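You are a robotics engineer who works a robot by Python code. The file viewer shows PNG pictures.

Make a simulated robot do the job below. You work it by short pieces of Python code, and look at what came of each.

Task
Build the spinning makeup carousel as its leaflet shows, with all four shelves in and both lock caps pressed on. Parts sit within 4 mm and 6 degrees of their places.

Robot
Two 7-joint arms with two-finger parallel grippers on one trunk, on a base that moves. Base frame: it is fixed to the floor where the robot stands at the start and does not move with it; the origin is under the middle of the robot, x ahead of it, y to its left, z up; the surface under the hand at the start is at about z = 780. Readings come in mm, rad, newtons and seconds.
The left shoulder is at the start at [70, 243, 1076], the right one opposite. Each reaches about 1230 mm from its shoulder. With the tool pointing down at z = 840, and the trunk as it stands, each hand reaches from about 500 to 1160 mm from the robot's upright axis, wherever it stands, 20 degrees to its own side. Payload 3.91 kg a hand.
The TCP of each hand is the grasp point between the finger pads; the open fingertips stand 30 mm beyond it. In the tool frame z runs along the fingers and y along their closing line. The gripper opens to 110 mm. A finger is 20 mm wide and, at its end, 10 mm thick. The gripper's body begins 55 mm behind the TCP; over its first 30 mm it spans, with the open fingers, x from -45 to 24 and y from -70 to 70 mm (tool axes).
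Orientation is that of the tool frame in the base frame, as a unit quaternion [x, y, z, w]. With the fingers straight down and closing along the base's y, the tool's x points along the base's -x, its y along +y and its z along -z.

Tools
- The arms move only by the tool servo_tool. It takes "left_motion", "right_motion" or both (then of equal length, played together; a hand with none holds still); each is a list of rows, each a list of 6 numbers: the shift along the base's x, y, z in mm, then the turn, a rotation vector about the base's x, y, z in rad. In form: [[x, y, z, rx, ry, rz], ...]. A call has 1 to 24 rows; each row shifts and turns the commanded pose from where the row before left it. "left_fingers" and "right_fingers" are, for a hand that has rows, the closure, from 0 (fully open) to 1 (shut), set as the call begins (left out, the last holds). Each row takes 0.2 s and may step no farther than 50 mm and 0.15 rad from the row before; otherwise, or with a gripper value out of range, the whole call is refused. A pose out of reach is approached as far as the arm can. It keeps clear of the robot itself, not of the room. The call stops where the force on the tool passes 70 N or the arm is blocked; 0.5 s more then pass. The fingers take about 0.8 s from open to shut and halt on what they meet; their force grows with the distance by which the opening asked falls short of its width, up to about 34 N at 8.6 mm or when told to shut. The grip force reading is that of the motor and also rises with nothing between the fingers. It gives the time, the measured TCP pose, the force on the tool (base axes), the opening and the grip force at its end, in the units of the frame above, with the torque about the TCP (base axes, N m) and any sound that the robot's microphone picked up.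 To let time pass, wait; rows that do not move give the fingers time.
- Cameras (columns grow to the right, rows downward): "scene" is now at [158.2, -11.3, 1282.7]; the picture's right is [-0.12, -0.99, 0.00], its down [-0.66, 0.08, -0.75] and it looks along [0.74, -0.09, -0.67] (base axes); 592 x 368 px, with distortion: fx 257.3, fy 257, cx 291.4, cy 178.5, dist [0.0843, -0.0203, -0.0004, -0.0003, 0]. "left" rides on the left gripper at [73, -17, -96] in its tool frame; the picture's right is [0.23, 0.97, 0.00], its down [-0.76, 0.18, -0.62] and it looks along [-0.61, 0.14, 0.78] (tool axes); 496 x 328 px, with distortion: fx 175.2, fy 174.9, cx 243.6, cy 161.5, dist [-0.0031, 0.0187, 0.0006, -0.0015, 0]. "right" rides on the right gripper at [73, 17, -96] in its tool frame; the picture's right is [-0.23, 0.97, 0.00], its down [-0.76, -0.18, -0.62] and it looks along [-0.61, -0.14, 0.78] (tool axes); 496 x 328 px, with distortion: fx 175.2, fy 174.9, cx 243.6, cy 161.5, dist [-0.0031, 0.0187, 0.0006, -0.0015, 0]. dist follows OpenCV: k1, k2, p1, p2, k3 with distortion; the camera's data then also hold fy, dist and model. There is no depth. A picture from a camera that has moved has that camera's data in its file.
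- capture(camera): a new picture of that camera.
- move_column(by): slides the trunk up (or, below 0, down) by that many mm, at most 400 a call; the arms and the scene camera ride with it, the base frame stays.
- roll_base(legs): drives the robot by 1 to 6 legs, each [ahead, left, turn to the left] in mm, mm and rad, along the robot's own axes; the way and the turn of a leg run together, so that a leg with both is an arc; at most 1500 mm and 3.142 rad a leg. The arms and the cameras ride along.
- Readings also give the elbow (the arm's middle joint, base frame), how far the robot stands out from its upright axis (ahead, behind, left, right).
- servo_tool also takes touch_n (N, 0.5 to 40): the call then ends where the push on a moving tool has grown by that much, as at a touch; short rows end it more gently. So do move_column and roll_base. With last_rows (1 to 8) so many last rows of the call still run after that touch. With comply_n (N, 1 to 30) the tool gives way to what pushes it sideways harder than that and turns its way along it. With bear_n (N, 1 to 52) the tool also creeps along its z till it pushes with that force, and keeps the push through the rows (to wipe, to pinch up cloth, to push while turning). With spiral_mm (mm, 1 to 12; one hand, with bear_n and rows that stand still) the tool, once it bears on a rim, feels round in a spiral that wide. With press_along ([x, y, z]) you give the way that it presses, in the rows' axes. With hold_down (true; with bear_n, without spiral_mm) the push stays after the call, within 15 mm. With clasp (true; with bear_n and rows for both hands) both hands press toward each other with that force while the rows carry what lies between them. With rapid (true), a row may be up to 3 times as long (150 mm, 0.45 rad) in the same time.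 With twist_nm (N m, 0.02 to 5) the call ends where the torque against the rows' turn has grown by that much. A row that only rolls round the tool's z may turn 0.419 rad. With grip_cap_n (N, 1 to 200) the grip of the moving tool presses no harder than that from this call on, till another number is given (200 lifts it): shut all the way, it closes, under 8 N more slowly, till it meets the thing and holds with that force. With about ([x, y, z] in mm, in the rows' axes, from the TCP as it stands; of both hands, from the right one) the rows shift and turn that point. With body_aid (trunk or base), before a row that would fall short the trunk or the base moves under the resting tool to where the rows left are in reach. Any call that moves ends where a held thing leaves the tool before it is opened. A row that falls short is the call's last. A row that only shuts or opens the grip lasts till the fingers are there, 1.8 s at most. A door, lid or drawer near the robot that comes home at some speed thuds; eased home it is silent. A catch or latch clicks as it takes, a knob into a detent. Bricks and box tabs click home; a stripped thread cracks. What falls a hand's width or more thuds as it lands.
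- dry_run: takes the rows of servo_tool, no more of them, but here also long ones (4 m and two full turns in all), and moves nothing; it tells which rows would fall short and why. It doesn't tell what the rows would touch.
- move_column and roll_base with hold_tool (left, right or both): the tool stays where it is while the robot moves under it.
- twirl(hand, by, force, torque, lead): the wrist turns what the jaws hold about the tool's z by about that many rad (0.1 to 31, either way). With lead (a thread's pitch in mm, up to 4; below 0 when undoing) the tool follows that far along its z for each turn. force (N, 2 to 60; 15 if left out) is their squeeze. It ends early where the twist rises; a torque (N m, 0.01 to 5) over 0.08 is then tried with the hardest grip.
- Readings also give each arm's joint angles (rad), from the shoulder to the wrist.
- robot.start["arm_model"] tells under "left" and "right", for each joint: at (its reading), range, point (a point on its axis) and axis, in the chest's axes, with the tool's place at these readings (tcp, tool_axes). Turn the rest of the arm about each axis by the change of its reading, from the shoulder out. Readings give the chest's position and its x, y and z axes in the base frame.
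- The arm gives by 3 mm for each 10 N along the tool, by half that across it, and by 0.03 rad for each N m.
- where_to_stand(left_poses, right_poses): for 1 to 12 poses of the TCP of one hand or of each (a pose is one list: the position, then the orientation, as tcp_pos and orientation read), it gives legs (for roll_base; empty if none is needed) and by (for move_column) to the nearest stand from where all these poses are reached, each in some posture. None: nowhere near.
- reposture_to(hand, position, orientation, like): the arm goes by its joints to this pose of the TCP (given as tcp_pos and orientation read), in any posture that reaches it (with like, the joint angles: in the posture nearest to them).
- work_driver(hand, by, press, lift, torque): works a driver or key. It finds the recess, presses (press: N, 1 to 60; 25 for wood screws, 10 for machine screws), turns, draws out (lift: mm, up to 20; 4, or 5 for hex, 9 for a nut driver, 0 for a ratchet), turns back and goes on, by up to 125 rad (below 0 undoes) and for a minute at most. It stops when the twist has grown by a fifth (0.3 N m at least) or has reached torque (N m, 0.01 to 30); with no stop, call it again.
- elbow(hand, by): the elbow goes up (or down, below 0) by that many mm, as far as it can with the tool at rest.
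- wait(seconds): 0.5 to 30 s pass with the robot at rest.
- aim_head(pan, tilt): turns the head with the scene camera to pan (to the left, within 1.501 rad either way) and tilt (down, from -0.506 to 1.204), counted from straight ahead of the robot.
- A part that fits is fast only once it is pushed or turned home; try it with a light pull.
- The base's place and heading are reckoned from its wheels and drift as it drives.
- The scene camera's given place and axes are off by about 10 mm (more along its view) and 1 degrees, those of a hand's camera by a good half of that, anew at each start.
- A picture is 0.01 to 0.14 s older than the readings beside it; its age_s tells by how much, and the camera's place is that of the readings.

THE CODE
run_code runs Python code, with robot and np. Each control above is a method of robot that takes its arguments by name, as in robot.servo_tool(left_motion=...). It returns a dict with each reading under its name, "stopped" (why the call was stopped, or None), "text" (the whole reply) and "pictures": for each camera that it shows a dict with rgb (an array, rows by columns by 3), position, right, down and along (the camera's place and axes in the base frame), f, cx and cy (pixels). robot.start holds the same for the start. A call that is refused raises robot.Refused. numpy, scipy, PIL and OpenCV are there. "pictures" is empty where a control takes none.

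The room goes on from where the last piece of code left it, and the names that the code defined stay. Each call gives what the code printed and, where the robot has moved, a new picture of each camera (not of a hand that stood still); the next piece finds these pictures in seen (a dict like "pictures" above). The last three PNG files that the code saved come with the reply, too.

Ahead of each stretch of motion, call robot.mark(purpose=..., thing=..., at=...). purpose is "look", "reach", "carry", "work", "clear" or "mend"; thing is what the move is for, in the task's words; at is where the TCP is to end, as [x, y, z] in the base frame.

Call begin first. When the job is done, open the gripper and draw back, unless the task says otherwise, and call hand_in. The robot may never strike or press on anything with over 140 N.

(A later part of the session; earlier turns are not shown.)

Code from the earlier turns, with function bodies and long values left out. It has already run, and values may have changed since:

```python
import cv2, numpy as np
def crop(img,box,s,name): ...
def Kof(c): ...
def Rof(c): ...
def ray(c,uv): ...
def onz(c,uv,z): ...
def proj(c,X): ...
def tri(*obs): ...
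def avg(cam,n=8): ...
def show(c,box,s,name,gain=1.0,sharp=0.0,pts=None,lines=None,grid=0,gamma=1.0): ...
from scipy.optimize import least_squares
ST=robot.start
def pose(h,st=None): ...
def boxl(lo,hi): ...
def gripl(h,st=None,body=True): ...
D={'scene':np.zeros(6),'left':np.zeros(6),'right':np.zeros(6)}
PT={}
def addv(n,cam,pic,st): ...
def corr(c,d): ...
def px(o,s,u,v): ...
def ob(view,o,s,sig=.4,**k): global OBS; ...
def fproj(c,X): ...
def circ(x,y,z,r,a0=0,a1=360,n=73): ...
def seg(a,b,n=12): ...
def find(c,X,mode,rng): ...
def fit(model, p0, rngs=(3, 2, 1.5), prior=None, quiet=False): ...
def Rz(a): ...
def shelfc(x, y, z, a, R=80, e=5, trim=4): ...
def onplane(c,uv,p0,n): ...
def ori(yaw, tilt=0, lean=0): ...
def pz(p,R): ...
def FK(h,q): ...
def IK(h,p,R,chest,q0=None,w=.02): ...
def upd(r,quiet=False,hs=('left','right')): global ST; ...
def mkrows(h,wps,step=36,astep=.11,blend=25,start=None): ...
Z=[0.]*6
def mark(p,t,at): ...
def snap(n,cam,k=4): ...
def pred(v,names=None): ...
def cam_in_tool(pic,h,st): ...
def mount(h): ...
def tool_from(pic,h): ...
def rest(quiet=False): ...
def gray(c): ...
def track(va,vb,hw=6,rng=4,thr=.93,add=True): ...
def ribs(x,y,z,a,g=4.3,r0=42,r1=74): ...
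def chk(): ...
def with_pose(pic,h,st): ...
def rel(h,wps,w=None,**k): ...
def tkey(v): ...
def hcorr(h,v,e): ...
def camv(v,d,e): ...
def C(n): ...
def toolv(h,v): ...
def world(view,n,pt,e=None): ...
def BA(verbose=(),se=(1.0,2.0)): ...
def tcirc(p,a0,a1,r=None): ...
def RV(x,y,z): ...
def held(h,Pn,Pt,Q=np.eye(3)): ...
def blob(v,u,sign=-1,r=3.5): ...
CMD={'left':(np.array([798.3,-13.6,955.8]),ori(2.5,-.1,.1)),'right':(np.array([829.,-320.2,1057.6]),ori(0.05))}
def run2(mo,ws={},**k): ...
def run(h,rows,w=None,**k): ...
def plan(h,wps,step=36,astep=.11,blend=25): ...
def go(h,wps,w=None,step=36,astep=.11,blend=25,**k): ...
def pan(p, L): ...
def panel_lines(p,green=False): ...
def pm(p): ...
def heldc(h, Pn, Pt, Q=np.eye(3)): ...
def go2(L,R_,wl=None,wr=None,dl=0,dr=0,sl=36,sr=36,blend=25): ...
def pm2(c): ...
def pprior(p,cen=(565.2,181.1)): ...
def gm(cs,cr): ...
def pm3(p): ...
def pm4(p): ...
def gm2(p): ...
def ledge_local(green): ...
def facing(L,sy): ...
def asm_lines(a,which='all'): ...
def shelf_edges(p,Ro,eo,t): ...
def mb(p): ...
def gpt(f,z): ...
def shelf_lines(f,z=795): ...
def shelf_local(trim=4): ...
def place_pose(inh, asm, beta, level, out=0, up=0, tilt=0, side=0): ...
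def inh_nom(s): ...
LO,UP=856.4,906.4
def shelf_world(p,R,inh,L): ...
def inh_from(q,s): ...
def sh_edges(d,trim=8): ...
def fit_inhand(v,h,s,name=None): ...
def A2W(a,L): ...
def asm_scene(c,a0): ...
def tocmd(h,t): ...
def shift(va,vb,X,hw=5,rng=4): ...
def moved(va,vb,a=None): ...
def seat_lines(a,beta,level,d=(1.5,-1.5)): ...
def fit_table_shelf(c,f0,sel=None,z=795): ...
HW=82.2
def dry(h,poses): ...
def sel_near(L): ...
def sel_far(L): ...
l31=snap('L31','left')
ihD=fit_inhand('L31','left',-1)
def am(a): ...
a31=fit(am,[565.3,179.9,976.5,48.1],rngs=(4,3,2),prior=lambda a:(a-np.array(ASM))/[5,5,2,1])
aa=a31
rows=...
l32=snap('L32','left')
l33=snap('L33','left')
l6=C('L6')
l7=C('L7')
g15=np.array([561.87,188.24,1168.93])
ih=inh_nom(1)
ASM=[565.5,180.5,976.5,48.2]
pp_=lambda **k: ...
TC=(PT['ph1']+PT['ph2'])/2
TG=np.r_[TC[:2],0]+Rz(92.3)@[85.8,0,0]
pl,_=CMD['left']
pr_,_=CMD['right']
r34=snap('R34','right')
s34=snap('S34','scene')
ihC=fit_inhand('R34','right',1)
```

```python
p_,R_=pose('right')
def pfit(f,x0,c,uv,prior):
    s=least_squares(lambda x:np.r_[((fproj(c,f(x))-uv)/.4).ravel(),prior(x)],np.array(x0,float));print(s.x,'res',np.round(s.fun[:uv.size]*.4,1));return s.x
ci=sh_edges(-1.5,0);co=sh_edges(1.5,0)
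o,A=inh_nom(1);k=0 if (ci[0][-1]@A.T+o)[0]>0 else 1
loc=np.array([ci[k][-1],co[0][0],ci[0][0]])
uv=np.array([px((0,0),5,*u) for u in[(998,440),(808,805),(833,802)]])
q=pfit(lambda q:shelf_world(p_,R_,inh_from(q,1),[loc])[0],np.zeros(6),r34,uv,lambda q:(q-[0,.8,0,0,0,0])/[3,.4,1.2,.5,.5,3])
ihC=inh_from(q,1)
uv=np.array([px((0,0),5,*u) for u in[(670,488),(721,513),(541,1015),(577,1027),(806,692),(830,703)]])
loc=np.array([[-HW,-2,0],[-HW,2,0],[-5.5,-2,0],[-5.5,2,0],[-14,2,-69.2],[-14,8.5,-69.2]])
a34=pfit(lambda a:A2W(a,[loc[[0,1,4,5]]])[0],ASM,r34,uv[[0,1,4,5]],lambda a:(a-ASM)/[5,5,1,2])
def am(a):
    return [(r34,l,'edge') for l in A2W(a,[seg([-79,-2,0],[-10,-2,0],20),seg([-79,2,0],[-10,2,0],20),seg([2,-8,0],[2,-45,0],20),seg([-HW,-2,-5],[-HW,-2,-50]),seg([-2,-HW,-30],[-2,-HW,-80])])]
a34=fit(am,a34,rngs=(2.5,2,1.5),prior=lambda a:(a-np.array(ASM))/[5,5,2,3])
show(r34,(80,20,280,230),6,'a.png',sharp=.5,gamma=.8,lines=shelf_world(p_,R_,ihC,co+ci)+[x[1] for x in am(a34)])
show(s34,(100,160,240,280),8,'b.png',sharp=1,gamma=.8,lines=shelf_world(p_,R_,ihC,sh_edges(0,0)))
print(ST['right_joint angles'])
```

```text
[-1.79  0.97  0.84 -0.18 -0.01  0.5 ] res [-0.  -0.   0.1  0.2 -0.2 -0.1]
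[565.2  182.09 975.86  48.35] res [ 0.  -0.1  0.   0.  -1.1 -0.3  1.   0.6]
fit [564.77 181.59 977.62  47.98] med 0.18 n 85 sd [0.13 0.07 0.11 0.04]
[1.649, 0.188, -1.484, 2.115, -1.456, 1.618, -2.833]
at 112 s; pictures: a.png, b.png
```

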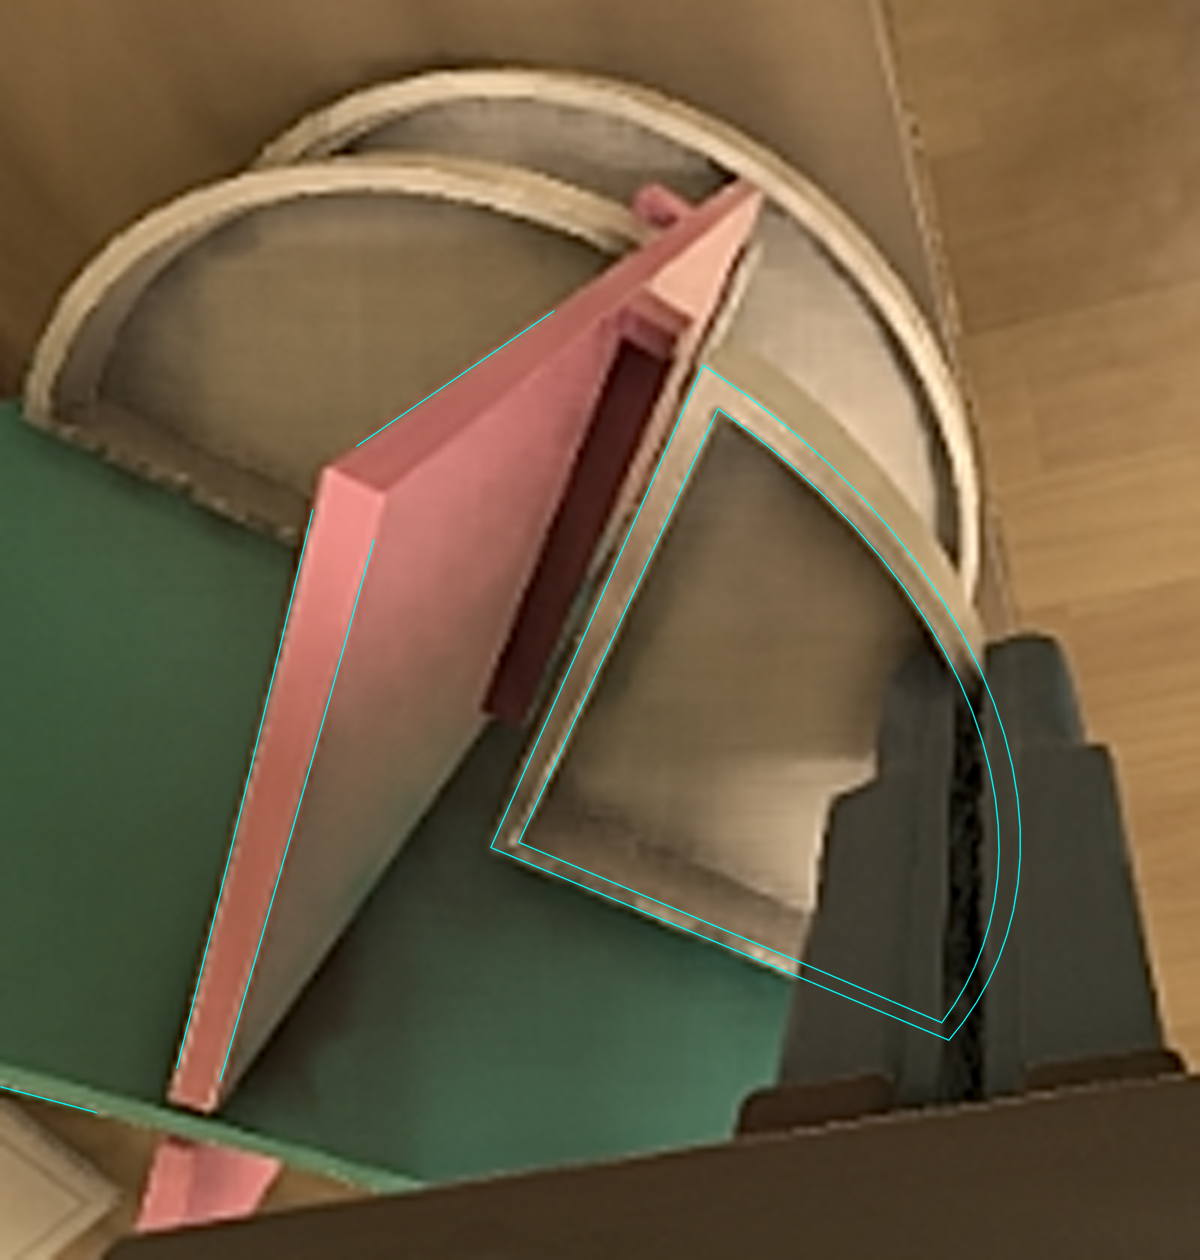

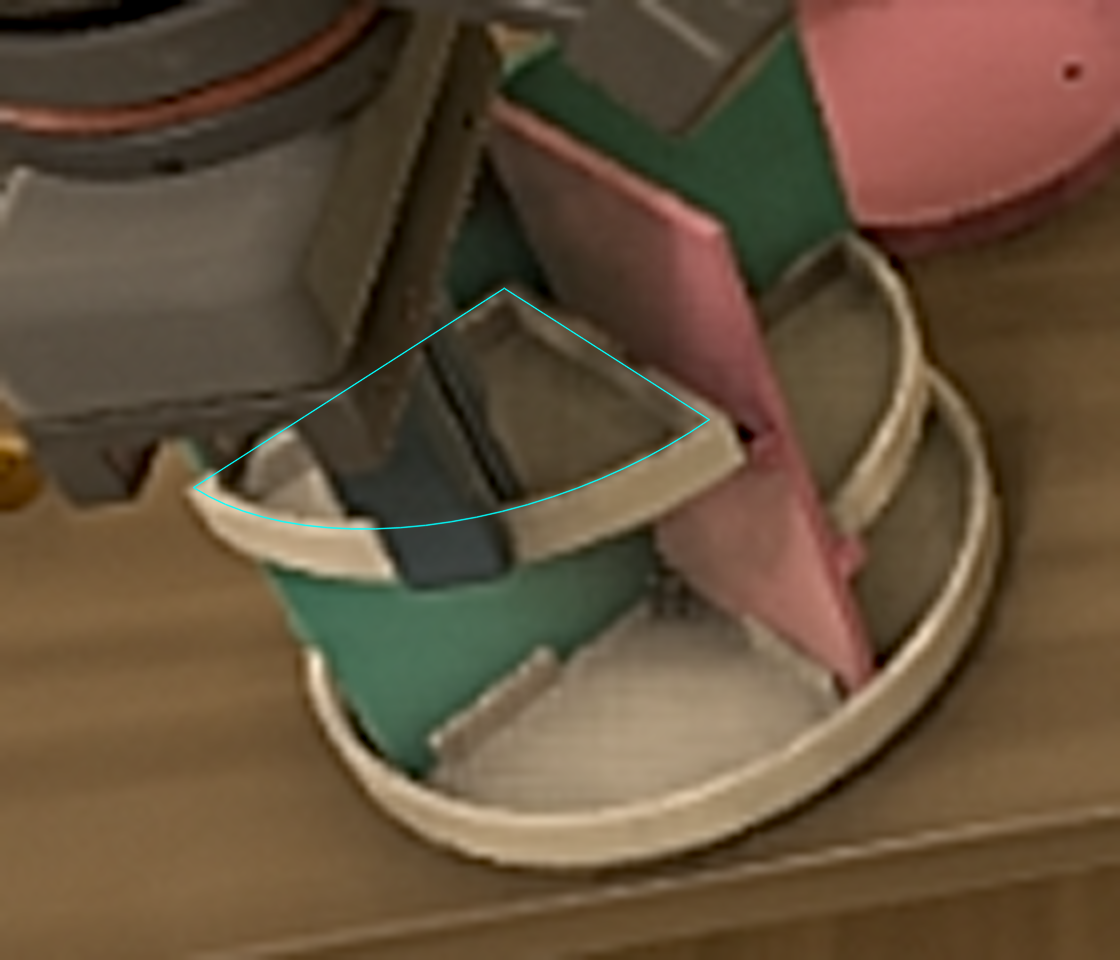

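```python
aa=np.array([565.2,181.8,976.6,48.1])
print('cmd-act',CMD['right'][0]-pose('right')[0])
pp_=lambda **k:place_pose(ihC,aa,aa[3]+135,aa[2]-69.2,**k)
rows=plan('right',[tocmd('right',pp_(out=-1.0,up=10)),tocmd('right',pp_(out=-1.0,up=7.5))],step=5,blend=2)+[[0,0,-1.5,0,0,0]]*7
r=run('right',rows,touch_n=3.5)
rest(); print('target',pp_(out=-1.0,up=0)[0])
r35=snap('R35','right');s35=snap('S35','scene')
moved('S34','S35')
show(r35,(80,20,280,230),5,'a.png',sharp=.5,gamma=.7,lines=seat_lines(aa,aa[3]+135,aa[2]-69.2))
show(s35,(100,160,240,280),8,'b.png',sharp=1,gamma=.8)
```

```text
cmd-act [-0.76 -0.61 -0.24]
right [488.7 175.5 944. ] ypr [93.65 -0.41 -0.23] w 2.0 g 34.1 F [-0.1, 0.4, 1.2] M [0.08, -0.03, 0.0]
  t 114.9 stopped: stopped in row 13 (right hand): the force on the tool changed by as much as was asked; the commanded pose now lies on the row's line, as far along as the tool got {"right joints allow a turn about the tool's z of": [5.934, 0.0], 'stopped in row 13 (right hand)': "the force on the tool changed by as much as was asked; the commanded pose now lies on the row's line, as far along as the tool got"}
rest left [790.48 222.9  827.97] ypr [ 2.31 -0.12  0.23] moved [0. 0. 0.]
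rest right [489.53 176.99 943.07] ypr [93.67 -0.46 -0.18] moved [0. 0. 0.]
target [490.13 175.95 943.74]
pegR [-0.2, 0.0, 0.79]; gR [0.0, -0.2, 0.97]; pN [0.0, 0.0, 0.99]; gL [4.0, -0.2, 0.99]; pfoot [0.0, 0.0, 0.99]; gfoot [0.0, 0.0, 1.0];
at 115 s; pictures: scene, right, a.png, b.png
```

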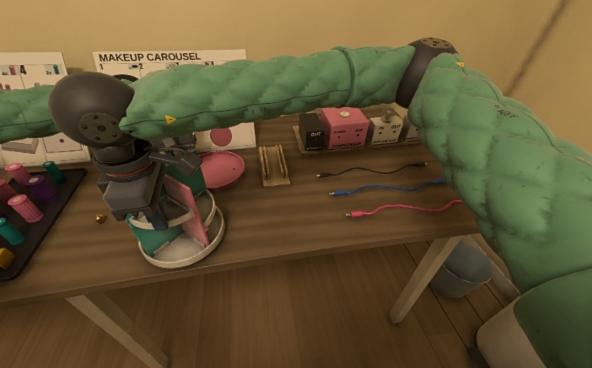

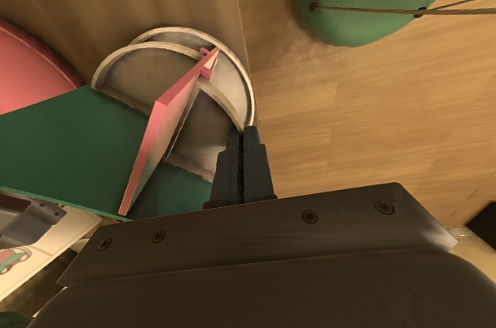

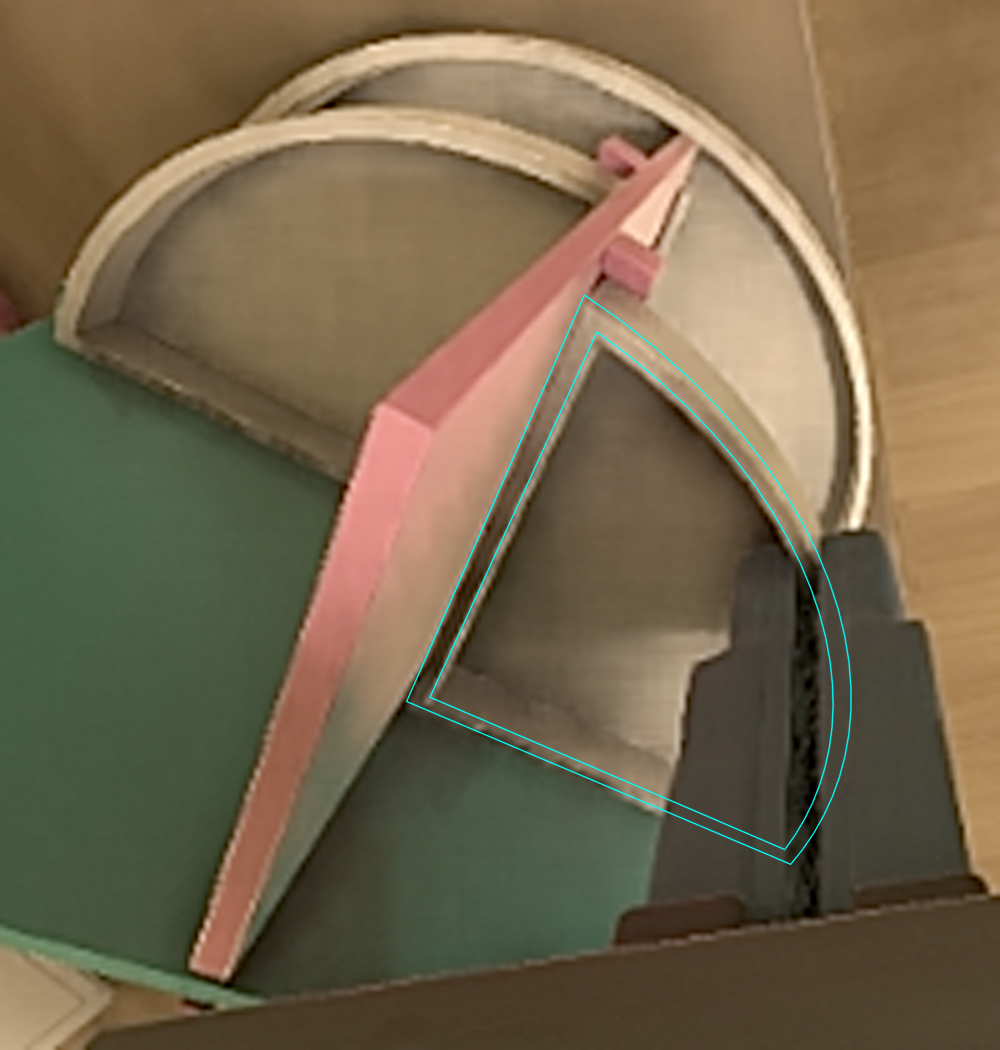

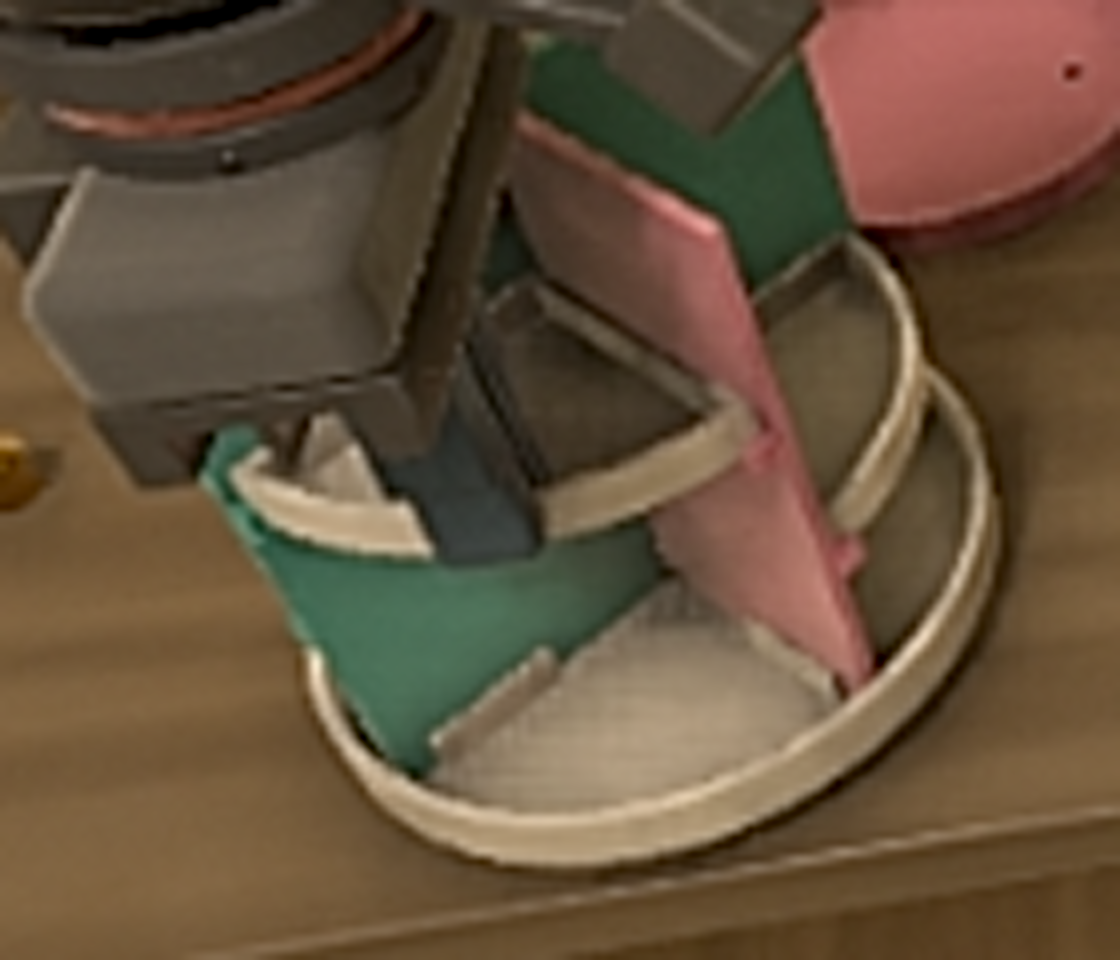

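```python
s0=C('S0');print('floor/wall',onz(s0,[(505,268),(560,297),(478,243)],0))
print('table corner',onz(s0,[(509,223),(395,108)],780))
show(s0,(450,180,520,240),14,'a.png',sharp=1,gamma=.8,grid=10)
show(C('L21'),(290,155,330,195),22,'b.png',sharp=1.5,gamma=.8,grid=10)
show(C('L13'),(165,105,205,145),22,'c.png',sharp=1.5,gamma=.8,grid=10)
print('cap2',onz(s0,(487,209),789),'cable end',onz(s0,(478,199.5),785))
print('cap1',tri((C('L21'),(310.5,174)),(C('L13'),(184.5,123)),(s0,(98,218.3))))
l35=snap('L35','left')
h1=onz(l35,blob('L35',(203,114),r=5.5),782.2);h2=onz(l35,blob('L35',(57,82),r=8),782.2);print(h1,h2,np.linalg.norm(h1-h2),np.degrees(np.arctan2(*(h1-h2)[1::-1])))
dry('right',[([485,175,1030],ori(93)),([520,0,1030],ori(65)),([555,-540,900],ori(0)),([555,-540,815],ori(0))])
```

```text
floor/wall [[  752.11 -1226.09     0.  ]
 [  589.54 -1365.9      0.  ]
 [  908.   -1193.54     0.  ]]
table corner [[ 504.8  -586.33  780.  ]
 [1110.08 -577.87  780.  ]]
cap2 [ 544.73 -557.18  789.  ] cable end [ 580.56 -561.8   785.  ]
cap1 (array([637.02, 383.34, 789.77]), [array([0.5, 0. ]), array([-0.3, -0.1]), array([ 0.2, -0. ])])
[790.95 189.89 782.2 ] [795.61  79.31 782.2 ] 110.68154882924438 92.41471515032254
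every row is in reach
at 115 s; pictures: scene, a.png, b.png, c.png
```

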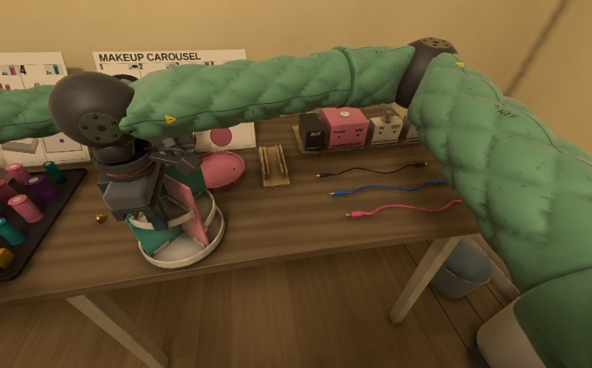

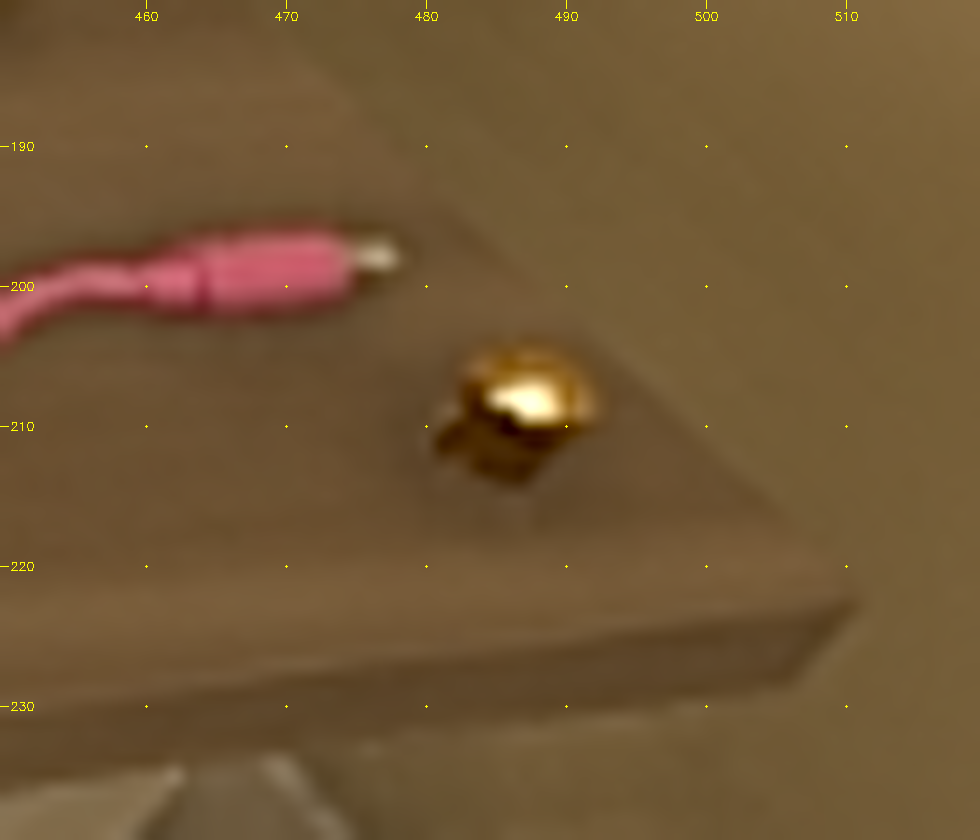

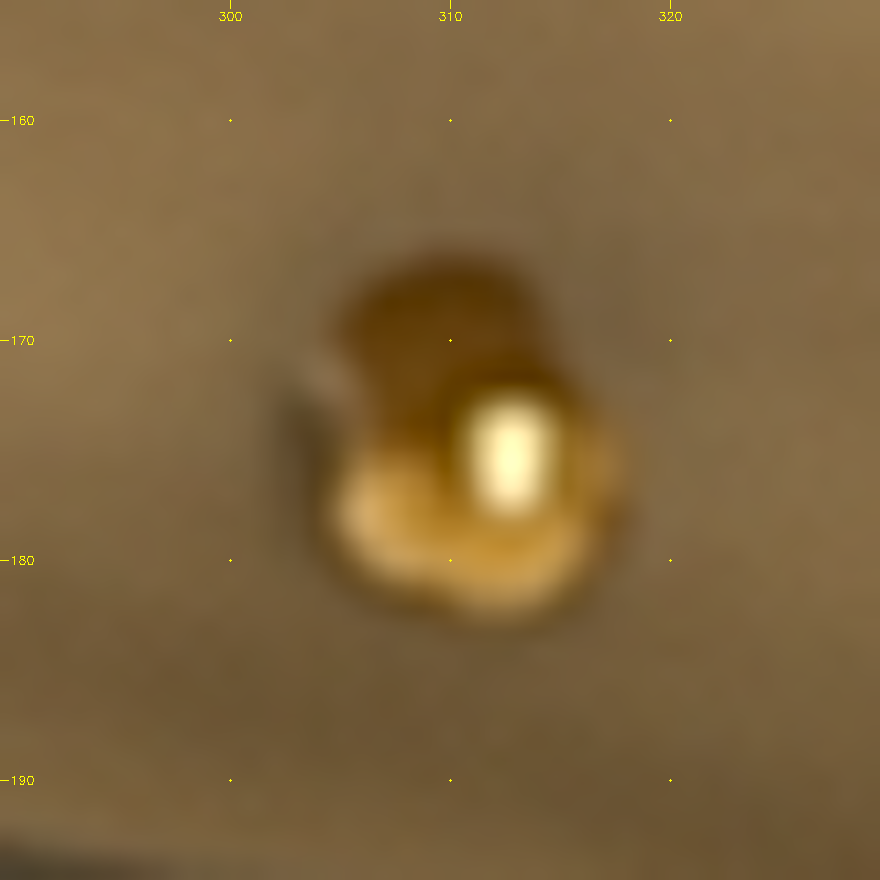

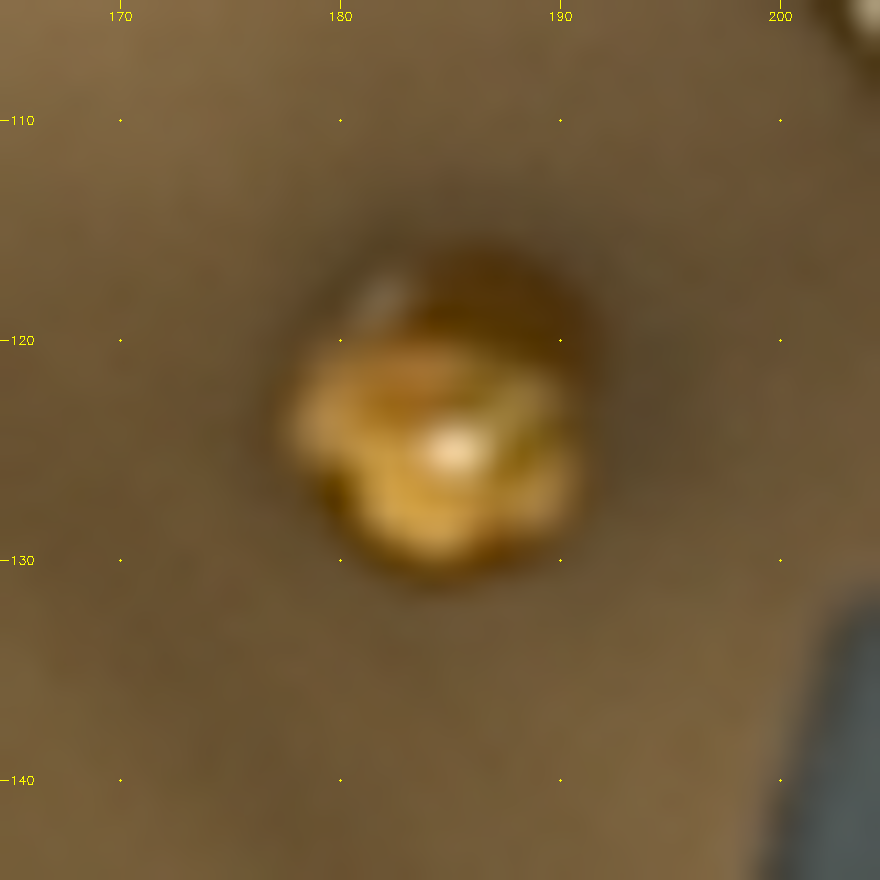

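```python
mark('clear','second high shelf',[485,175,1030])
run('right',[Z],w=18)
p,R=CMD['right']
mark('reach','top tray and right lock cap',[789.7,220.7,814.7])
run('right',plan('right',[p+[-2,0,88],([515,0,1030],ori(68)),([545,-500,940],ori(5)),([545,-557,880],ori(0))],step=40,blend=20),w=36)
rest(True);d=np.array([-.8,-2.1,-13.3])
r=run('left',[list(d*[.6,.6,.3])+[0,0,0],list(d*[.4,.4,.35])+[0,0,0],list(d*[0,0,.35])+[0,0,0]],touch_n=3)
r=run('left',[Z],w=0)
rest();print(ST['right_elbow'])
l36=snap('L36','left');s36=snap('S36','scene',10);r36=snap('R36','right')
as36=asm_scene(s36,ASM)
show(s36,(100,130,240,280),8,'b.png',sharp=1,gamma=.8,grid=10)
show(r36,(215,70,275,130),14,'a.png',sharp=.5,gamma=.8,grid=10)
```

```text
right [488.7 175.5 943.5] ypr [93.65 -0.41 -0.07] w 17.9 g 0.0 F [0.4, 0.7, -0.1] M [0.01, -0.02, 0.0]
  t 115.7 stopped: None {'left_mean force': [-0.12, 0.06, -0.12], 'right_mean force': [0.02, 0.34, 0.92], "right joints allow a turn about the tool's z of": [5.934, 0.0]}
right [ 543.1 -559.7  880.8] ypr [ 0.23  0.11 -0.23] w 35.8 g 0.0 F [0.1, 0.6, -0.9] M [0.03, 0.01, 0.02]
  t 121.7 stopped: None {"right joints allow a turn about the tool's z of": [5.585, -0.349]}
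left [791.3 221.1 814. ] ypr [ 2.41 -0.11  0.23] w 20.8 g 0.1 F [0.8, 0.2, -0.5] M [-0.03, -0.01, -0.01]
  t 123.3 stopped: None {"left joints allow a turn about the tool's z of": [3.84, -1.92]}
left [789.7 220.7 815.2] ypr [2.29 0.   0.23] w 4.0 g 33.8 F [0.0, -0.1, -1.9] M [0.02, 0.06, -0.05]
  t 123.9 stopped: None {'left_mean force': [0.13, -0.11, -0.12], 'right_mean force': [-0.1, 0.31, 0.0], "left joints allow a turn about the tool's z of": [3.84, -1.92]}
rest left [790.57 220.71 815.59] ypr [ 2.29 -0.04  0.23] moved [0.87 0.01 0.39]
rest right [ 545.26 -558.92  879.51] ypr [ 0.13  0.19 -0.13] moved [ 2.16  0.78 -1.29]
[88.0, -783.6, 1077.6]
fit [563.19 179.11 979.54  48.08] med 0.09 n 101 sd [0.5  0.27 0.41 0.06]
at 124 s; pictures: scene, right, left, b.png, a.png
```

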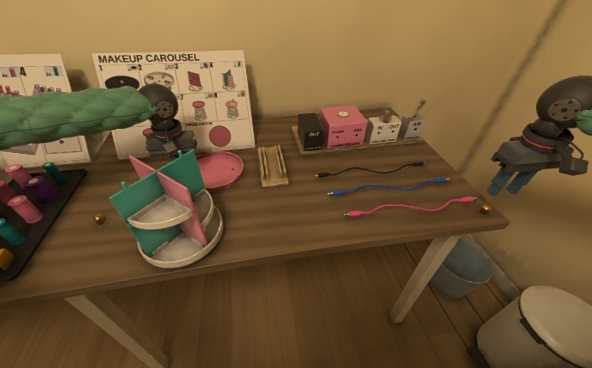

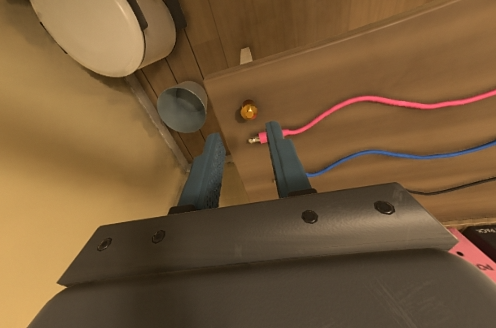

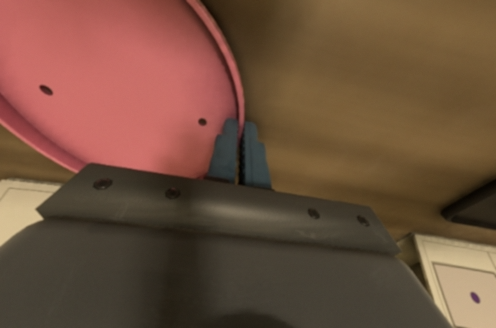

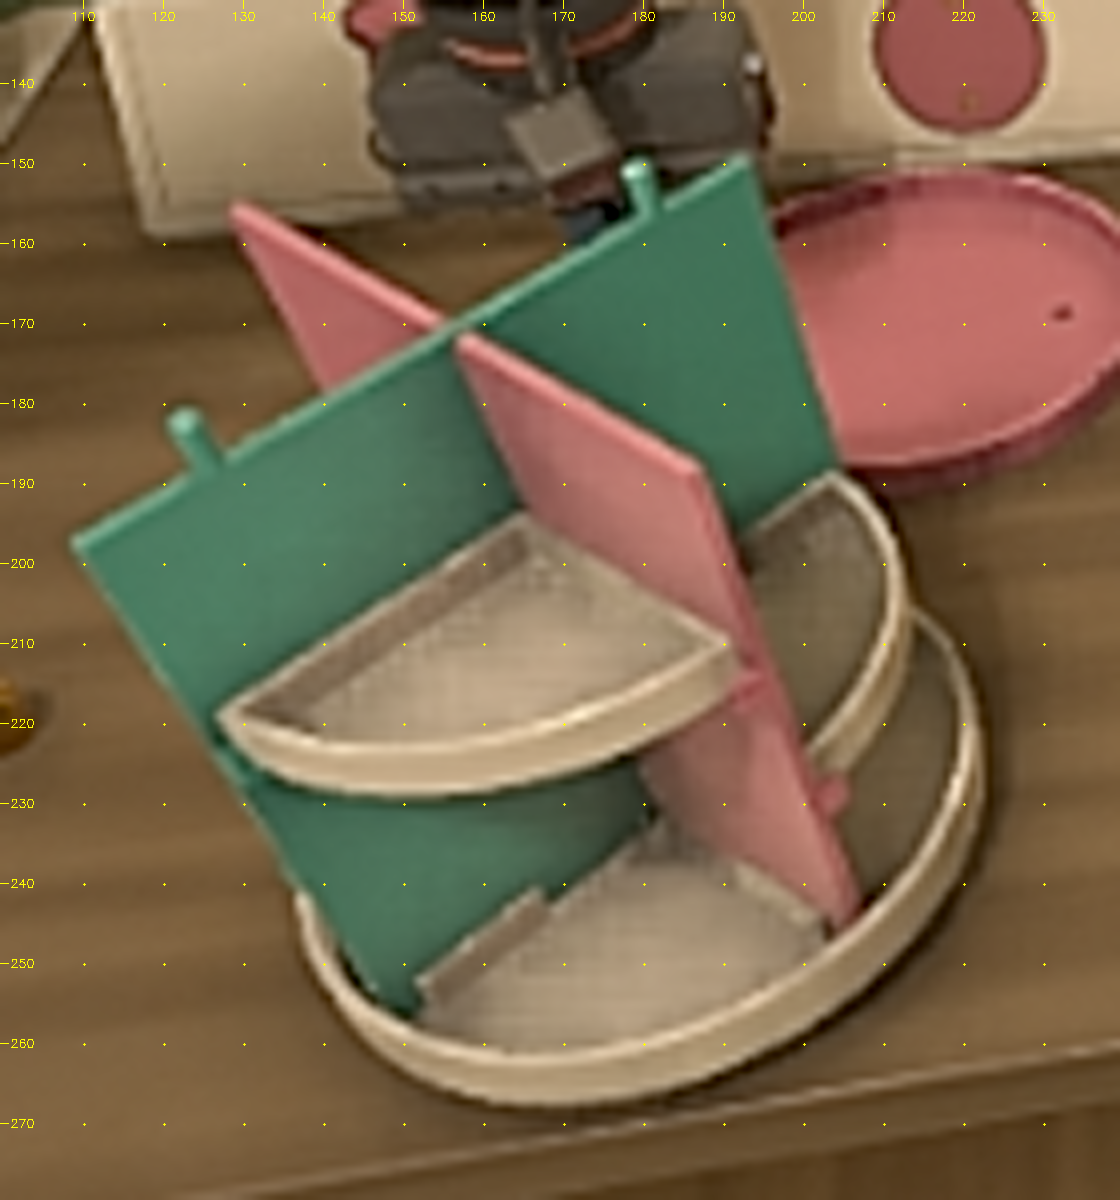

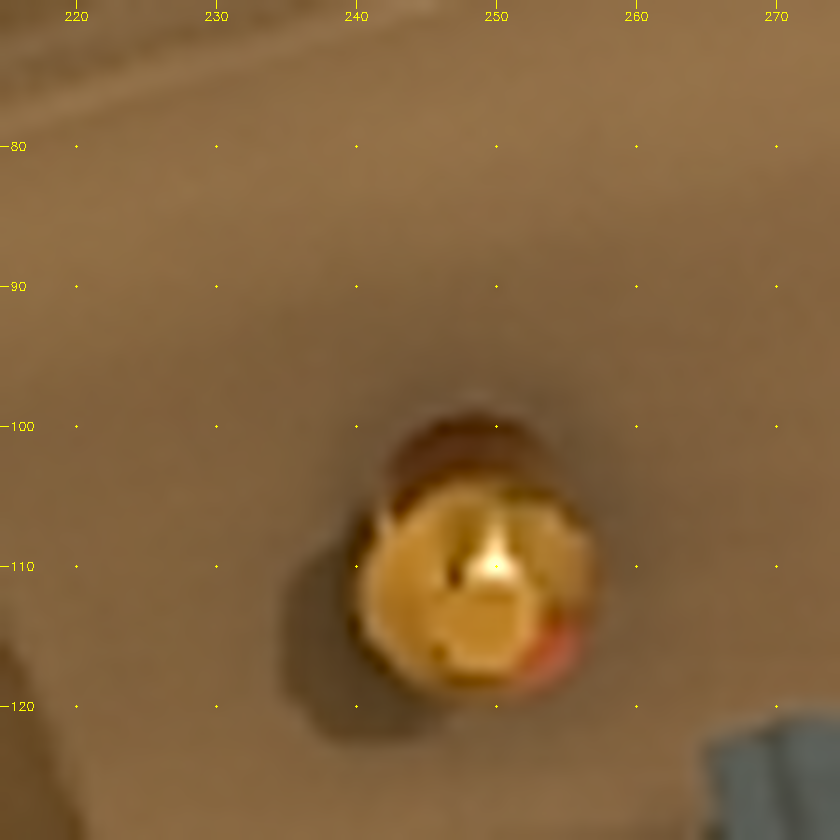

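```python
pu=[px((100,130),8,184,422),px((100,130),8,636,171)]
for z in(988,990.7,993):
    q=onz(s36,pu,z);print(z,q.ravel(),q.mean(0),np.linalg.norm(q[0]-q[1]),np.degrees(np.arctan2(*(q[0]-q[1])[1::-1])))
p_,R_=pose('left')
h1=onz(l36,blob('L36',(202.5,122),r=6),782.5);h2=onz(l36,blob('L36',(46,90),r=9),782.5);print((h1-p_)@R_,(h2-p_)@R_,np.linalg.norm(h1-h2))
hm=((h1+h2)/2-p_)@R_
Rt=ori(48.1);T=np.array([565.3,180.6,991+3+11])-Rt@hm;print(T)
mark('carry','top tray onto the pegs',T-[0,0,25])
p,R=CMD['left']
r=go('left',[p+[0,0,60],(np.array([760,235,T[2]+8]),ori(12)),(T+[25,0,8],ori(47)),(T,Rt)],step=26,astep=.08,blend=35)
rest()
l37=snap('L37','left',8);s37=snap('S37','scene',8)
show(s37,(50,90,240,250),7,'b.png',sharp=1,gamma=.8,grid=10)
show(l37,(0,0,300,200),5,'a.png',sharp=1,gamma=.8,grid=20)
```

```text
988 [527.11 218.65 988.   608.7  144.78 988.  ] [567.91 181.72 988.  ] 110.06381284839246 137.84205740089098
990.7 [523.87 216.55 990.7  604.73 143.34 990.7 ] [564.3  179.94 990.7 ] 109.07433849792187 137.842057400891
993 [521.11 214.75 993.   601.34 142.11 993.  ] [561.23 178.43 993.  ] 108.2314529401135 137.842057400891
[ -0.37 -30.94  33.11] [  -1.09 -141.44   33.2 ] 110.49997486264792
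[ 500.66  237.62 1038.15]
left [ 500.3  240.5 1035.9] ypr [48.05 -0.12  0.3 ] w 3.8 g 34.0 F [-0.2, -0.5, -1.4] M [0.05, 0.11, -0.01]
  t 129.3 stopped: None {"left joints allow a turn about the tool's z of": [5.236, -0.873]}
rest left [ 500.02  240.59 1037.97] ypr [48.08 -0.03  0.33] moved [-0.28  0.09  2.07]
rest right [ 545.36 -558.92  880.01] ypr [ 0.13  0.19 -0.13] moved [ 2.16  0.68 -1.29]
at 129 s; pictures: scene, left, b.png, a.png
```

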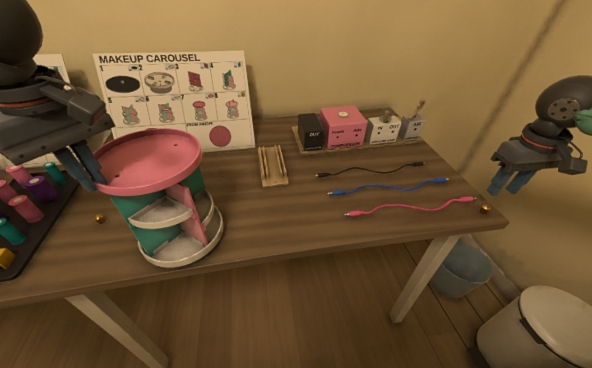

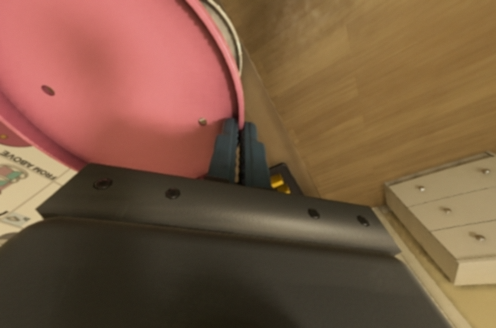

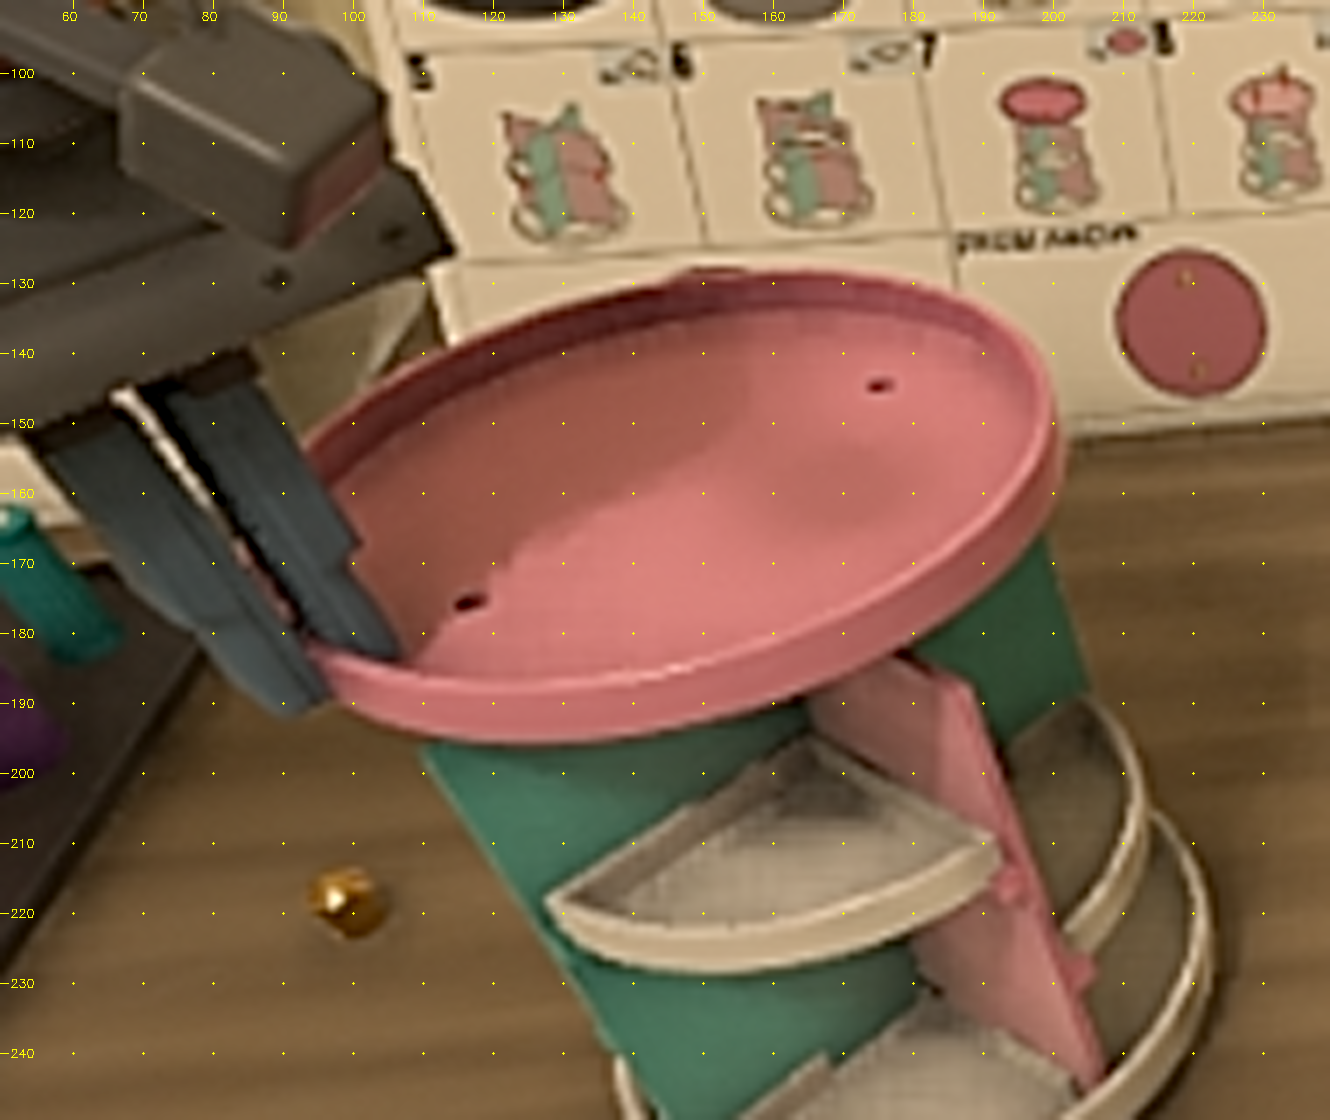

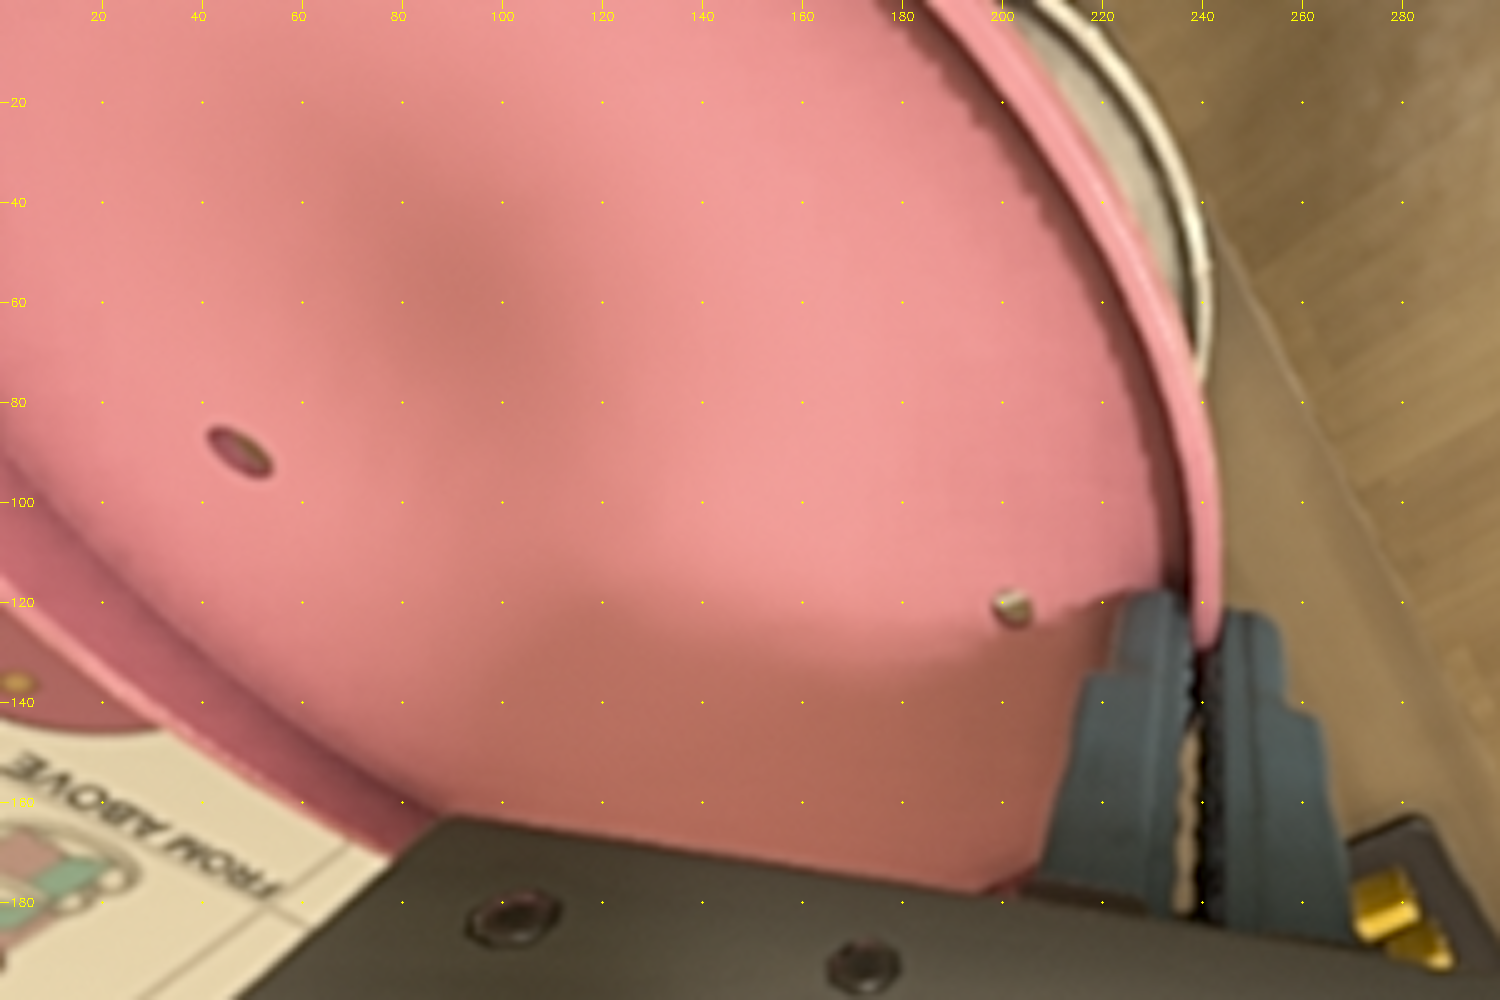

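```python
def tray_pts(t,L): return [np.array(l,float)@(Rz(t[3])@RV(t[4],t[5],0)).T+t[:3] for l in L]  # origin: floor's top centre; y along the holes
def fit_top(vl,vs,t0,ul=None):
    cs=C(vs);h='left'
    Hl=np.array([[0,55.,0],[0,-55,0]])
    us=np.array([blob(vs,u,r=4) for u in fproj(cs,tray_pts(t0,[Hl])[0])])
    ul=np.array([(201.9,121.1),(47.5,90.0)]) if ul is None else ul
    def cl(p): return camv(vl,D,{(h,tkey(vl)):p[8:14]})
    def m(p):
        return [(cs,tray_pts(p,[circ(0,0,p[6],p[7],105,290,50)])[0],'ridge'),(cs,tray_pts(p,[circ(0,0,p[6],p[7]+2,-60,45,30)])[0],(1,-1,0)),(cl(p),tray_pts(p,[circ(0,0,p[6],p[7]+2,100,150,20)])[0],(1,-1,0)),(cl(p),tray_pts(p,[circ(0,0,p[6],p[7]+2,-20,12,20)])[0],(1,-1,0))]
    def pr(p):
        H=tray_pts(p,[Hl])[0]
        return np.r_[2*(fproj(cs,H)-us).ravel(),2*(fproj(cl(p),H)-ul).ravel(),.3*p[8:11]/1.0,.3*p[11:14]/2]
    p=fit(m,np.r_[t0,12.7,85.8,np.zeros(6)],rngs=(4,3,2),prior=pr);print('hole res',pr(p)[:8]/2)
    H=tray_pts(p,[Hl])[0];print('holes',H.ravel());return p,H
p_,R_=pose('left')
t37,H=fit_top('L37','S37',np.r_[p_+R_@hm-[0,0,1],47.8,0.7,0])
moved('S36','S37')
PEG=onz(s36,pu,989.7);print('pegs',PEG.ravel(),PEG.mean(0))
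print('cmd-act',CMD['left'][0]-p_)
show(s37,(80,115,215,210),9,'b.png',sharp=1,gamma=.8,lines=tray_pts(t37,[circ(0,0,t37[6],t37[7]),circ(0,0,-3,t37[7]+2,100,280),circ(0,55,0,3.25),circ(0,-55,0,3.25)]))
```

```text
fit [ 564.39  182.48 1004.71   46.35   -0.38    0.88   12.99   87.43   -0.24   -0.3     3.22   -1.1     0.43   -0.12] med 0.25 n 131 sd [0.89 0.47 0.66 0.33 0.14 0.13 0.27 0.22 0.79 0.46 0.6  2.4  2.06 1.97]
hole res [ 1.03 -0.02  1.7   0.02 -0.07 -0.03 -0.01 -5.21]
holes [ 524.6   220.44 1004.34  604.19  144.52 1005.07]
pegR [3.4, -3.8, 0.3]; gR [-0.2, -4.0, 0.44]; pN [1.6, 2.0, 0.91]; gL [0.6, 2.6, 0.63]; pfoot [0.0, 0.0, 0.99]; gfoot [0.0, 0.0, 0.98]; 
pegs [525.07 217.33 989.7  606.2  143.87 989.7 ] [565.64 180.6  989.7 ]
cmd-act [ 0.64 -2.98  0.18]
at 129 s; pictures: b.png
```

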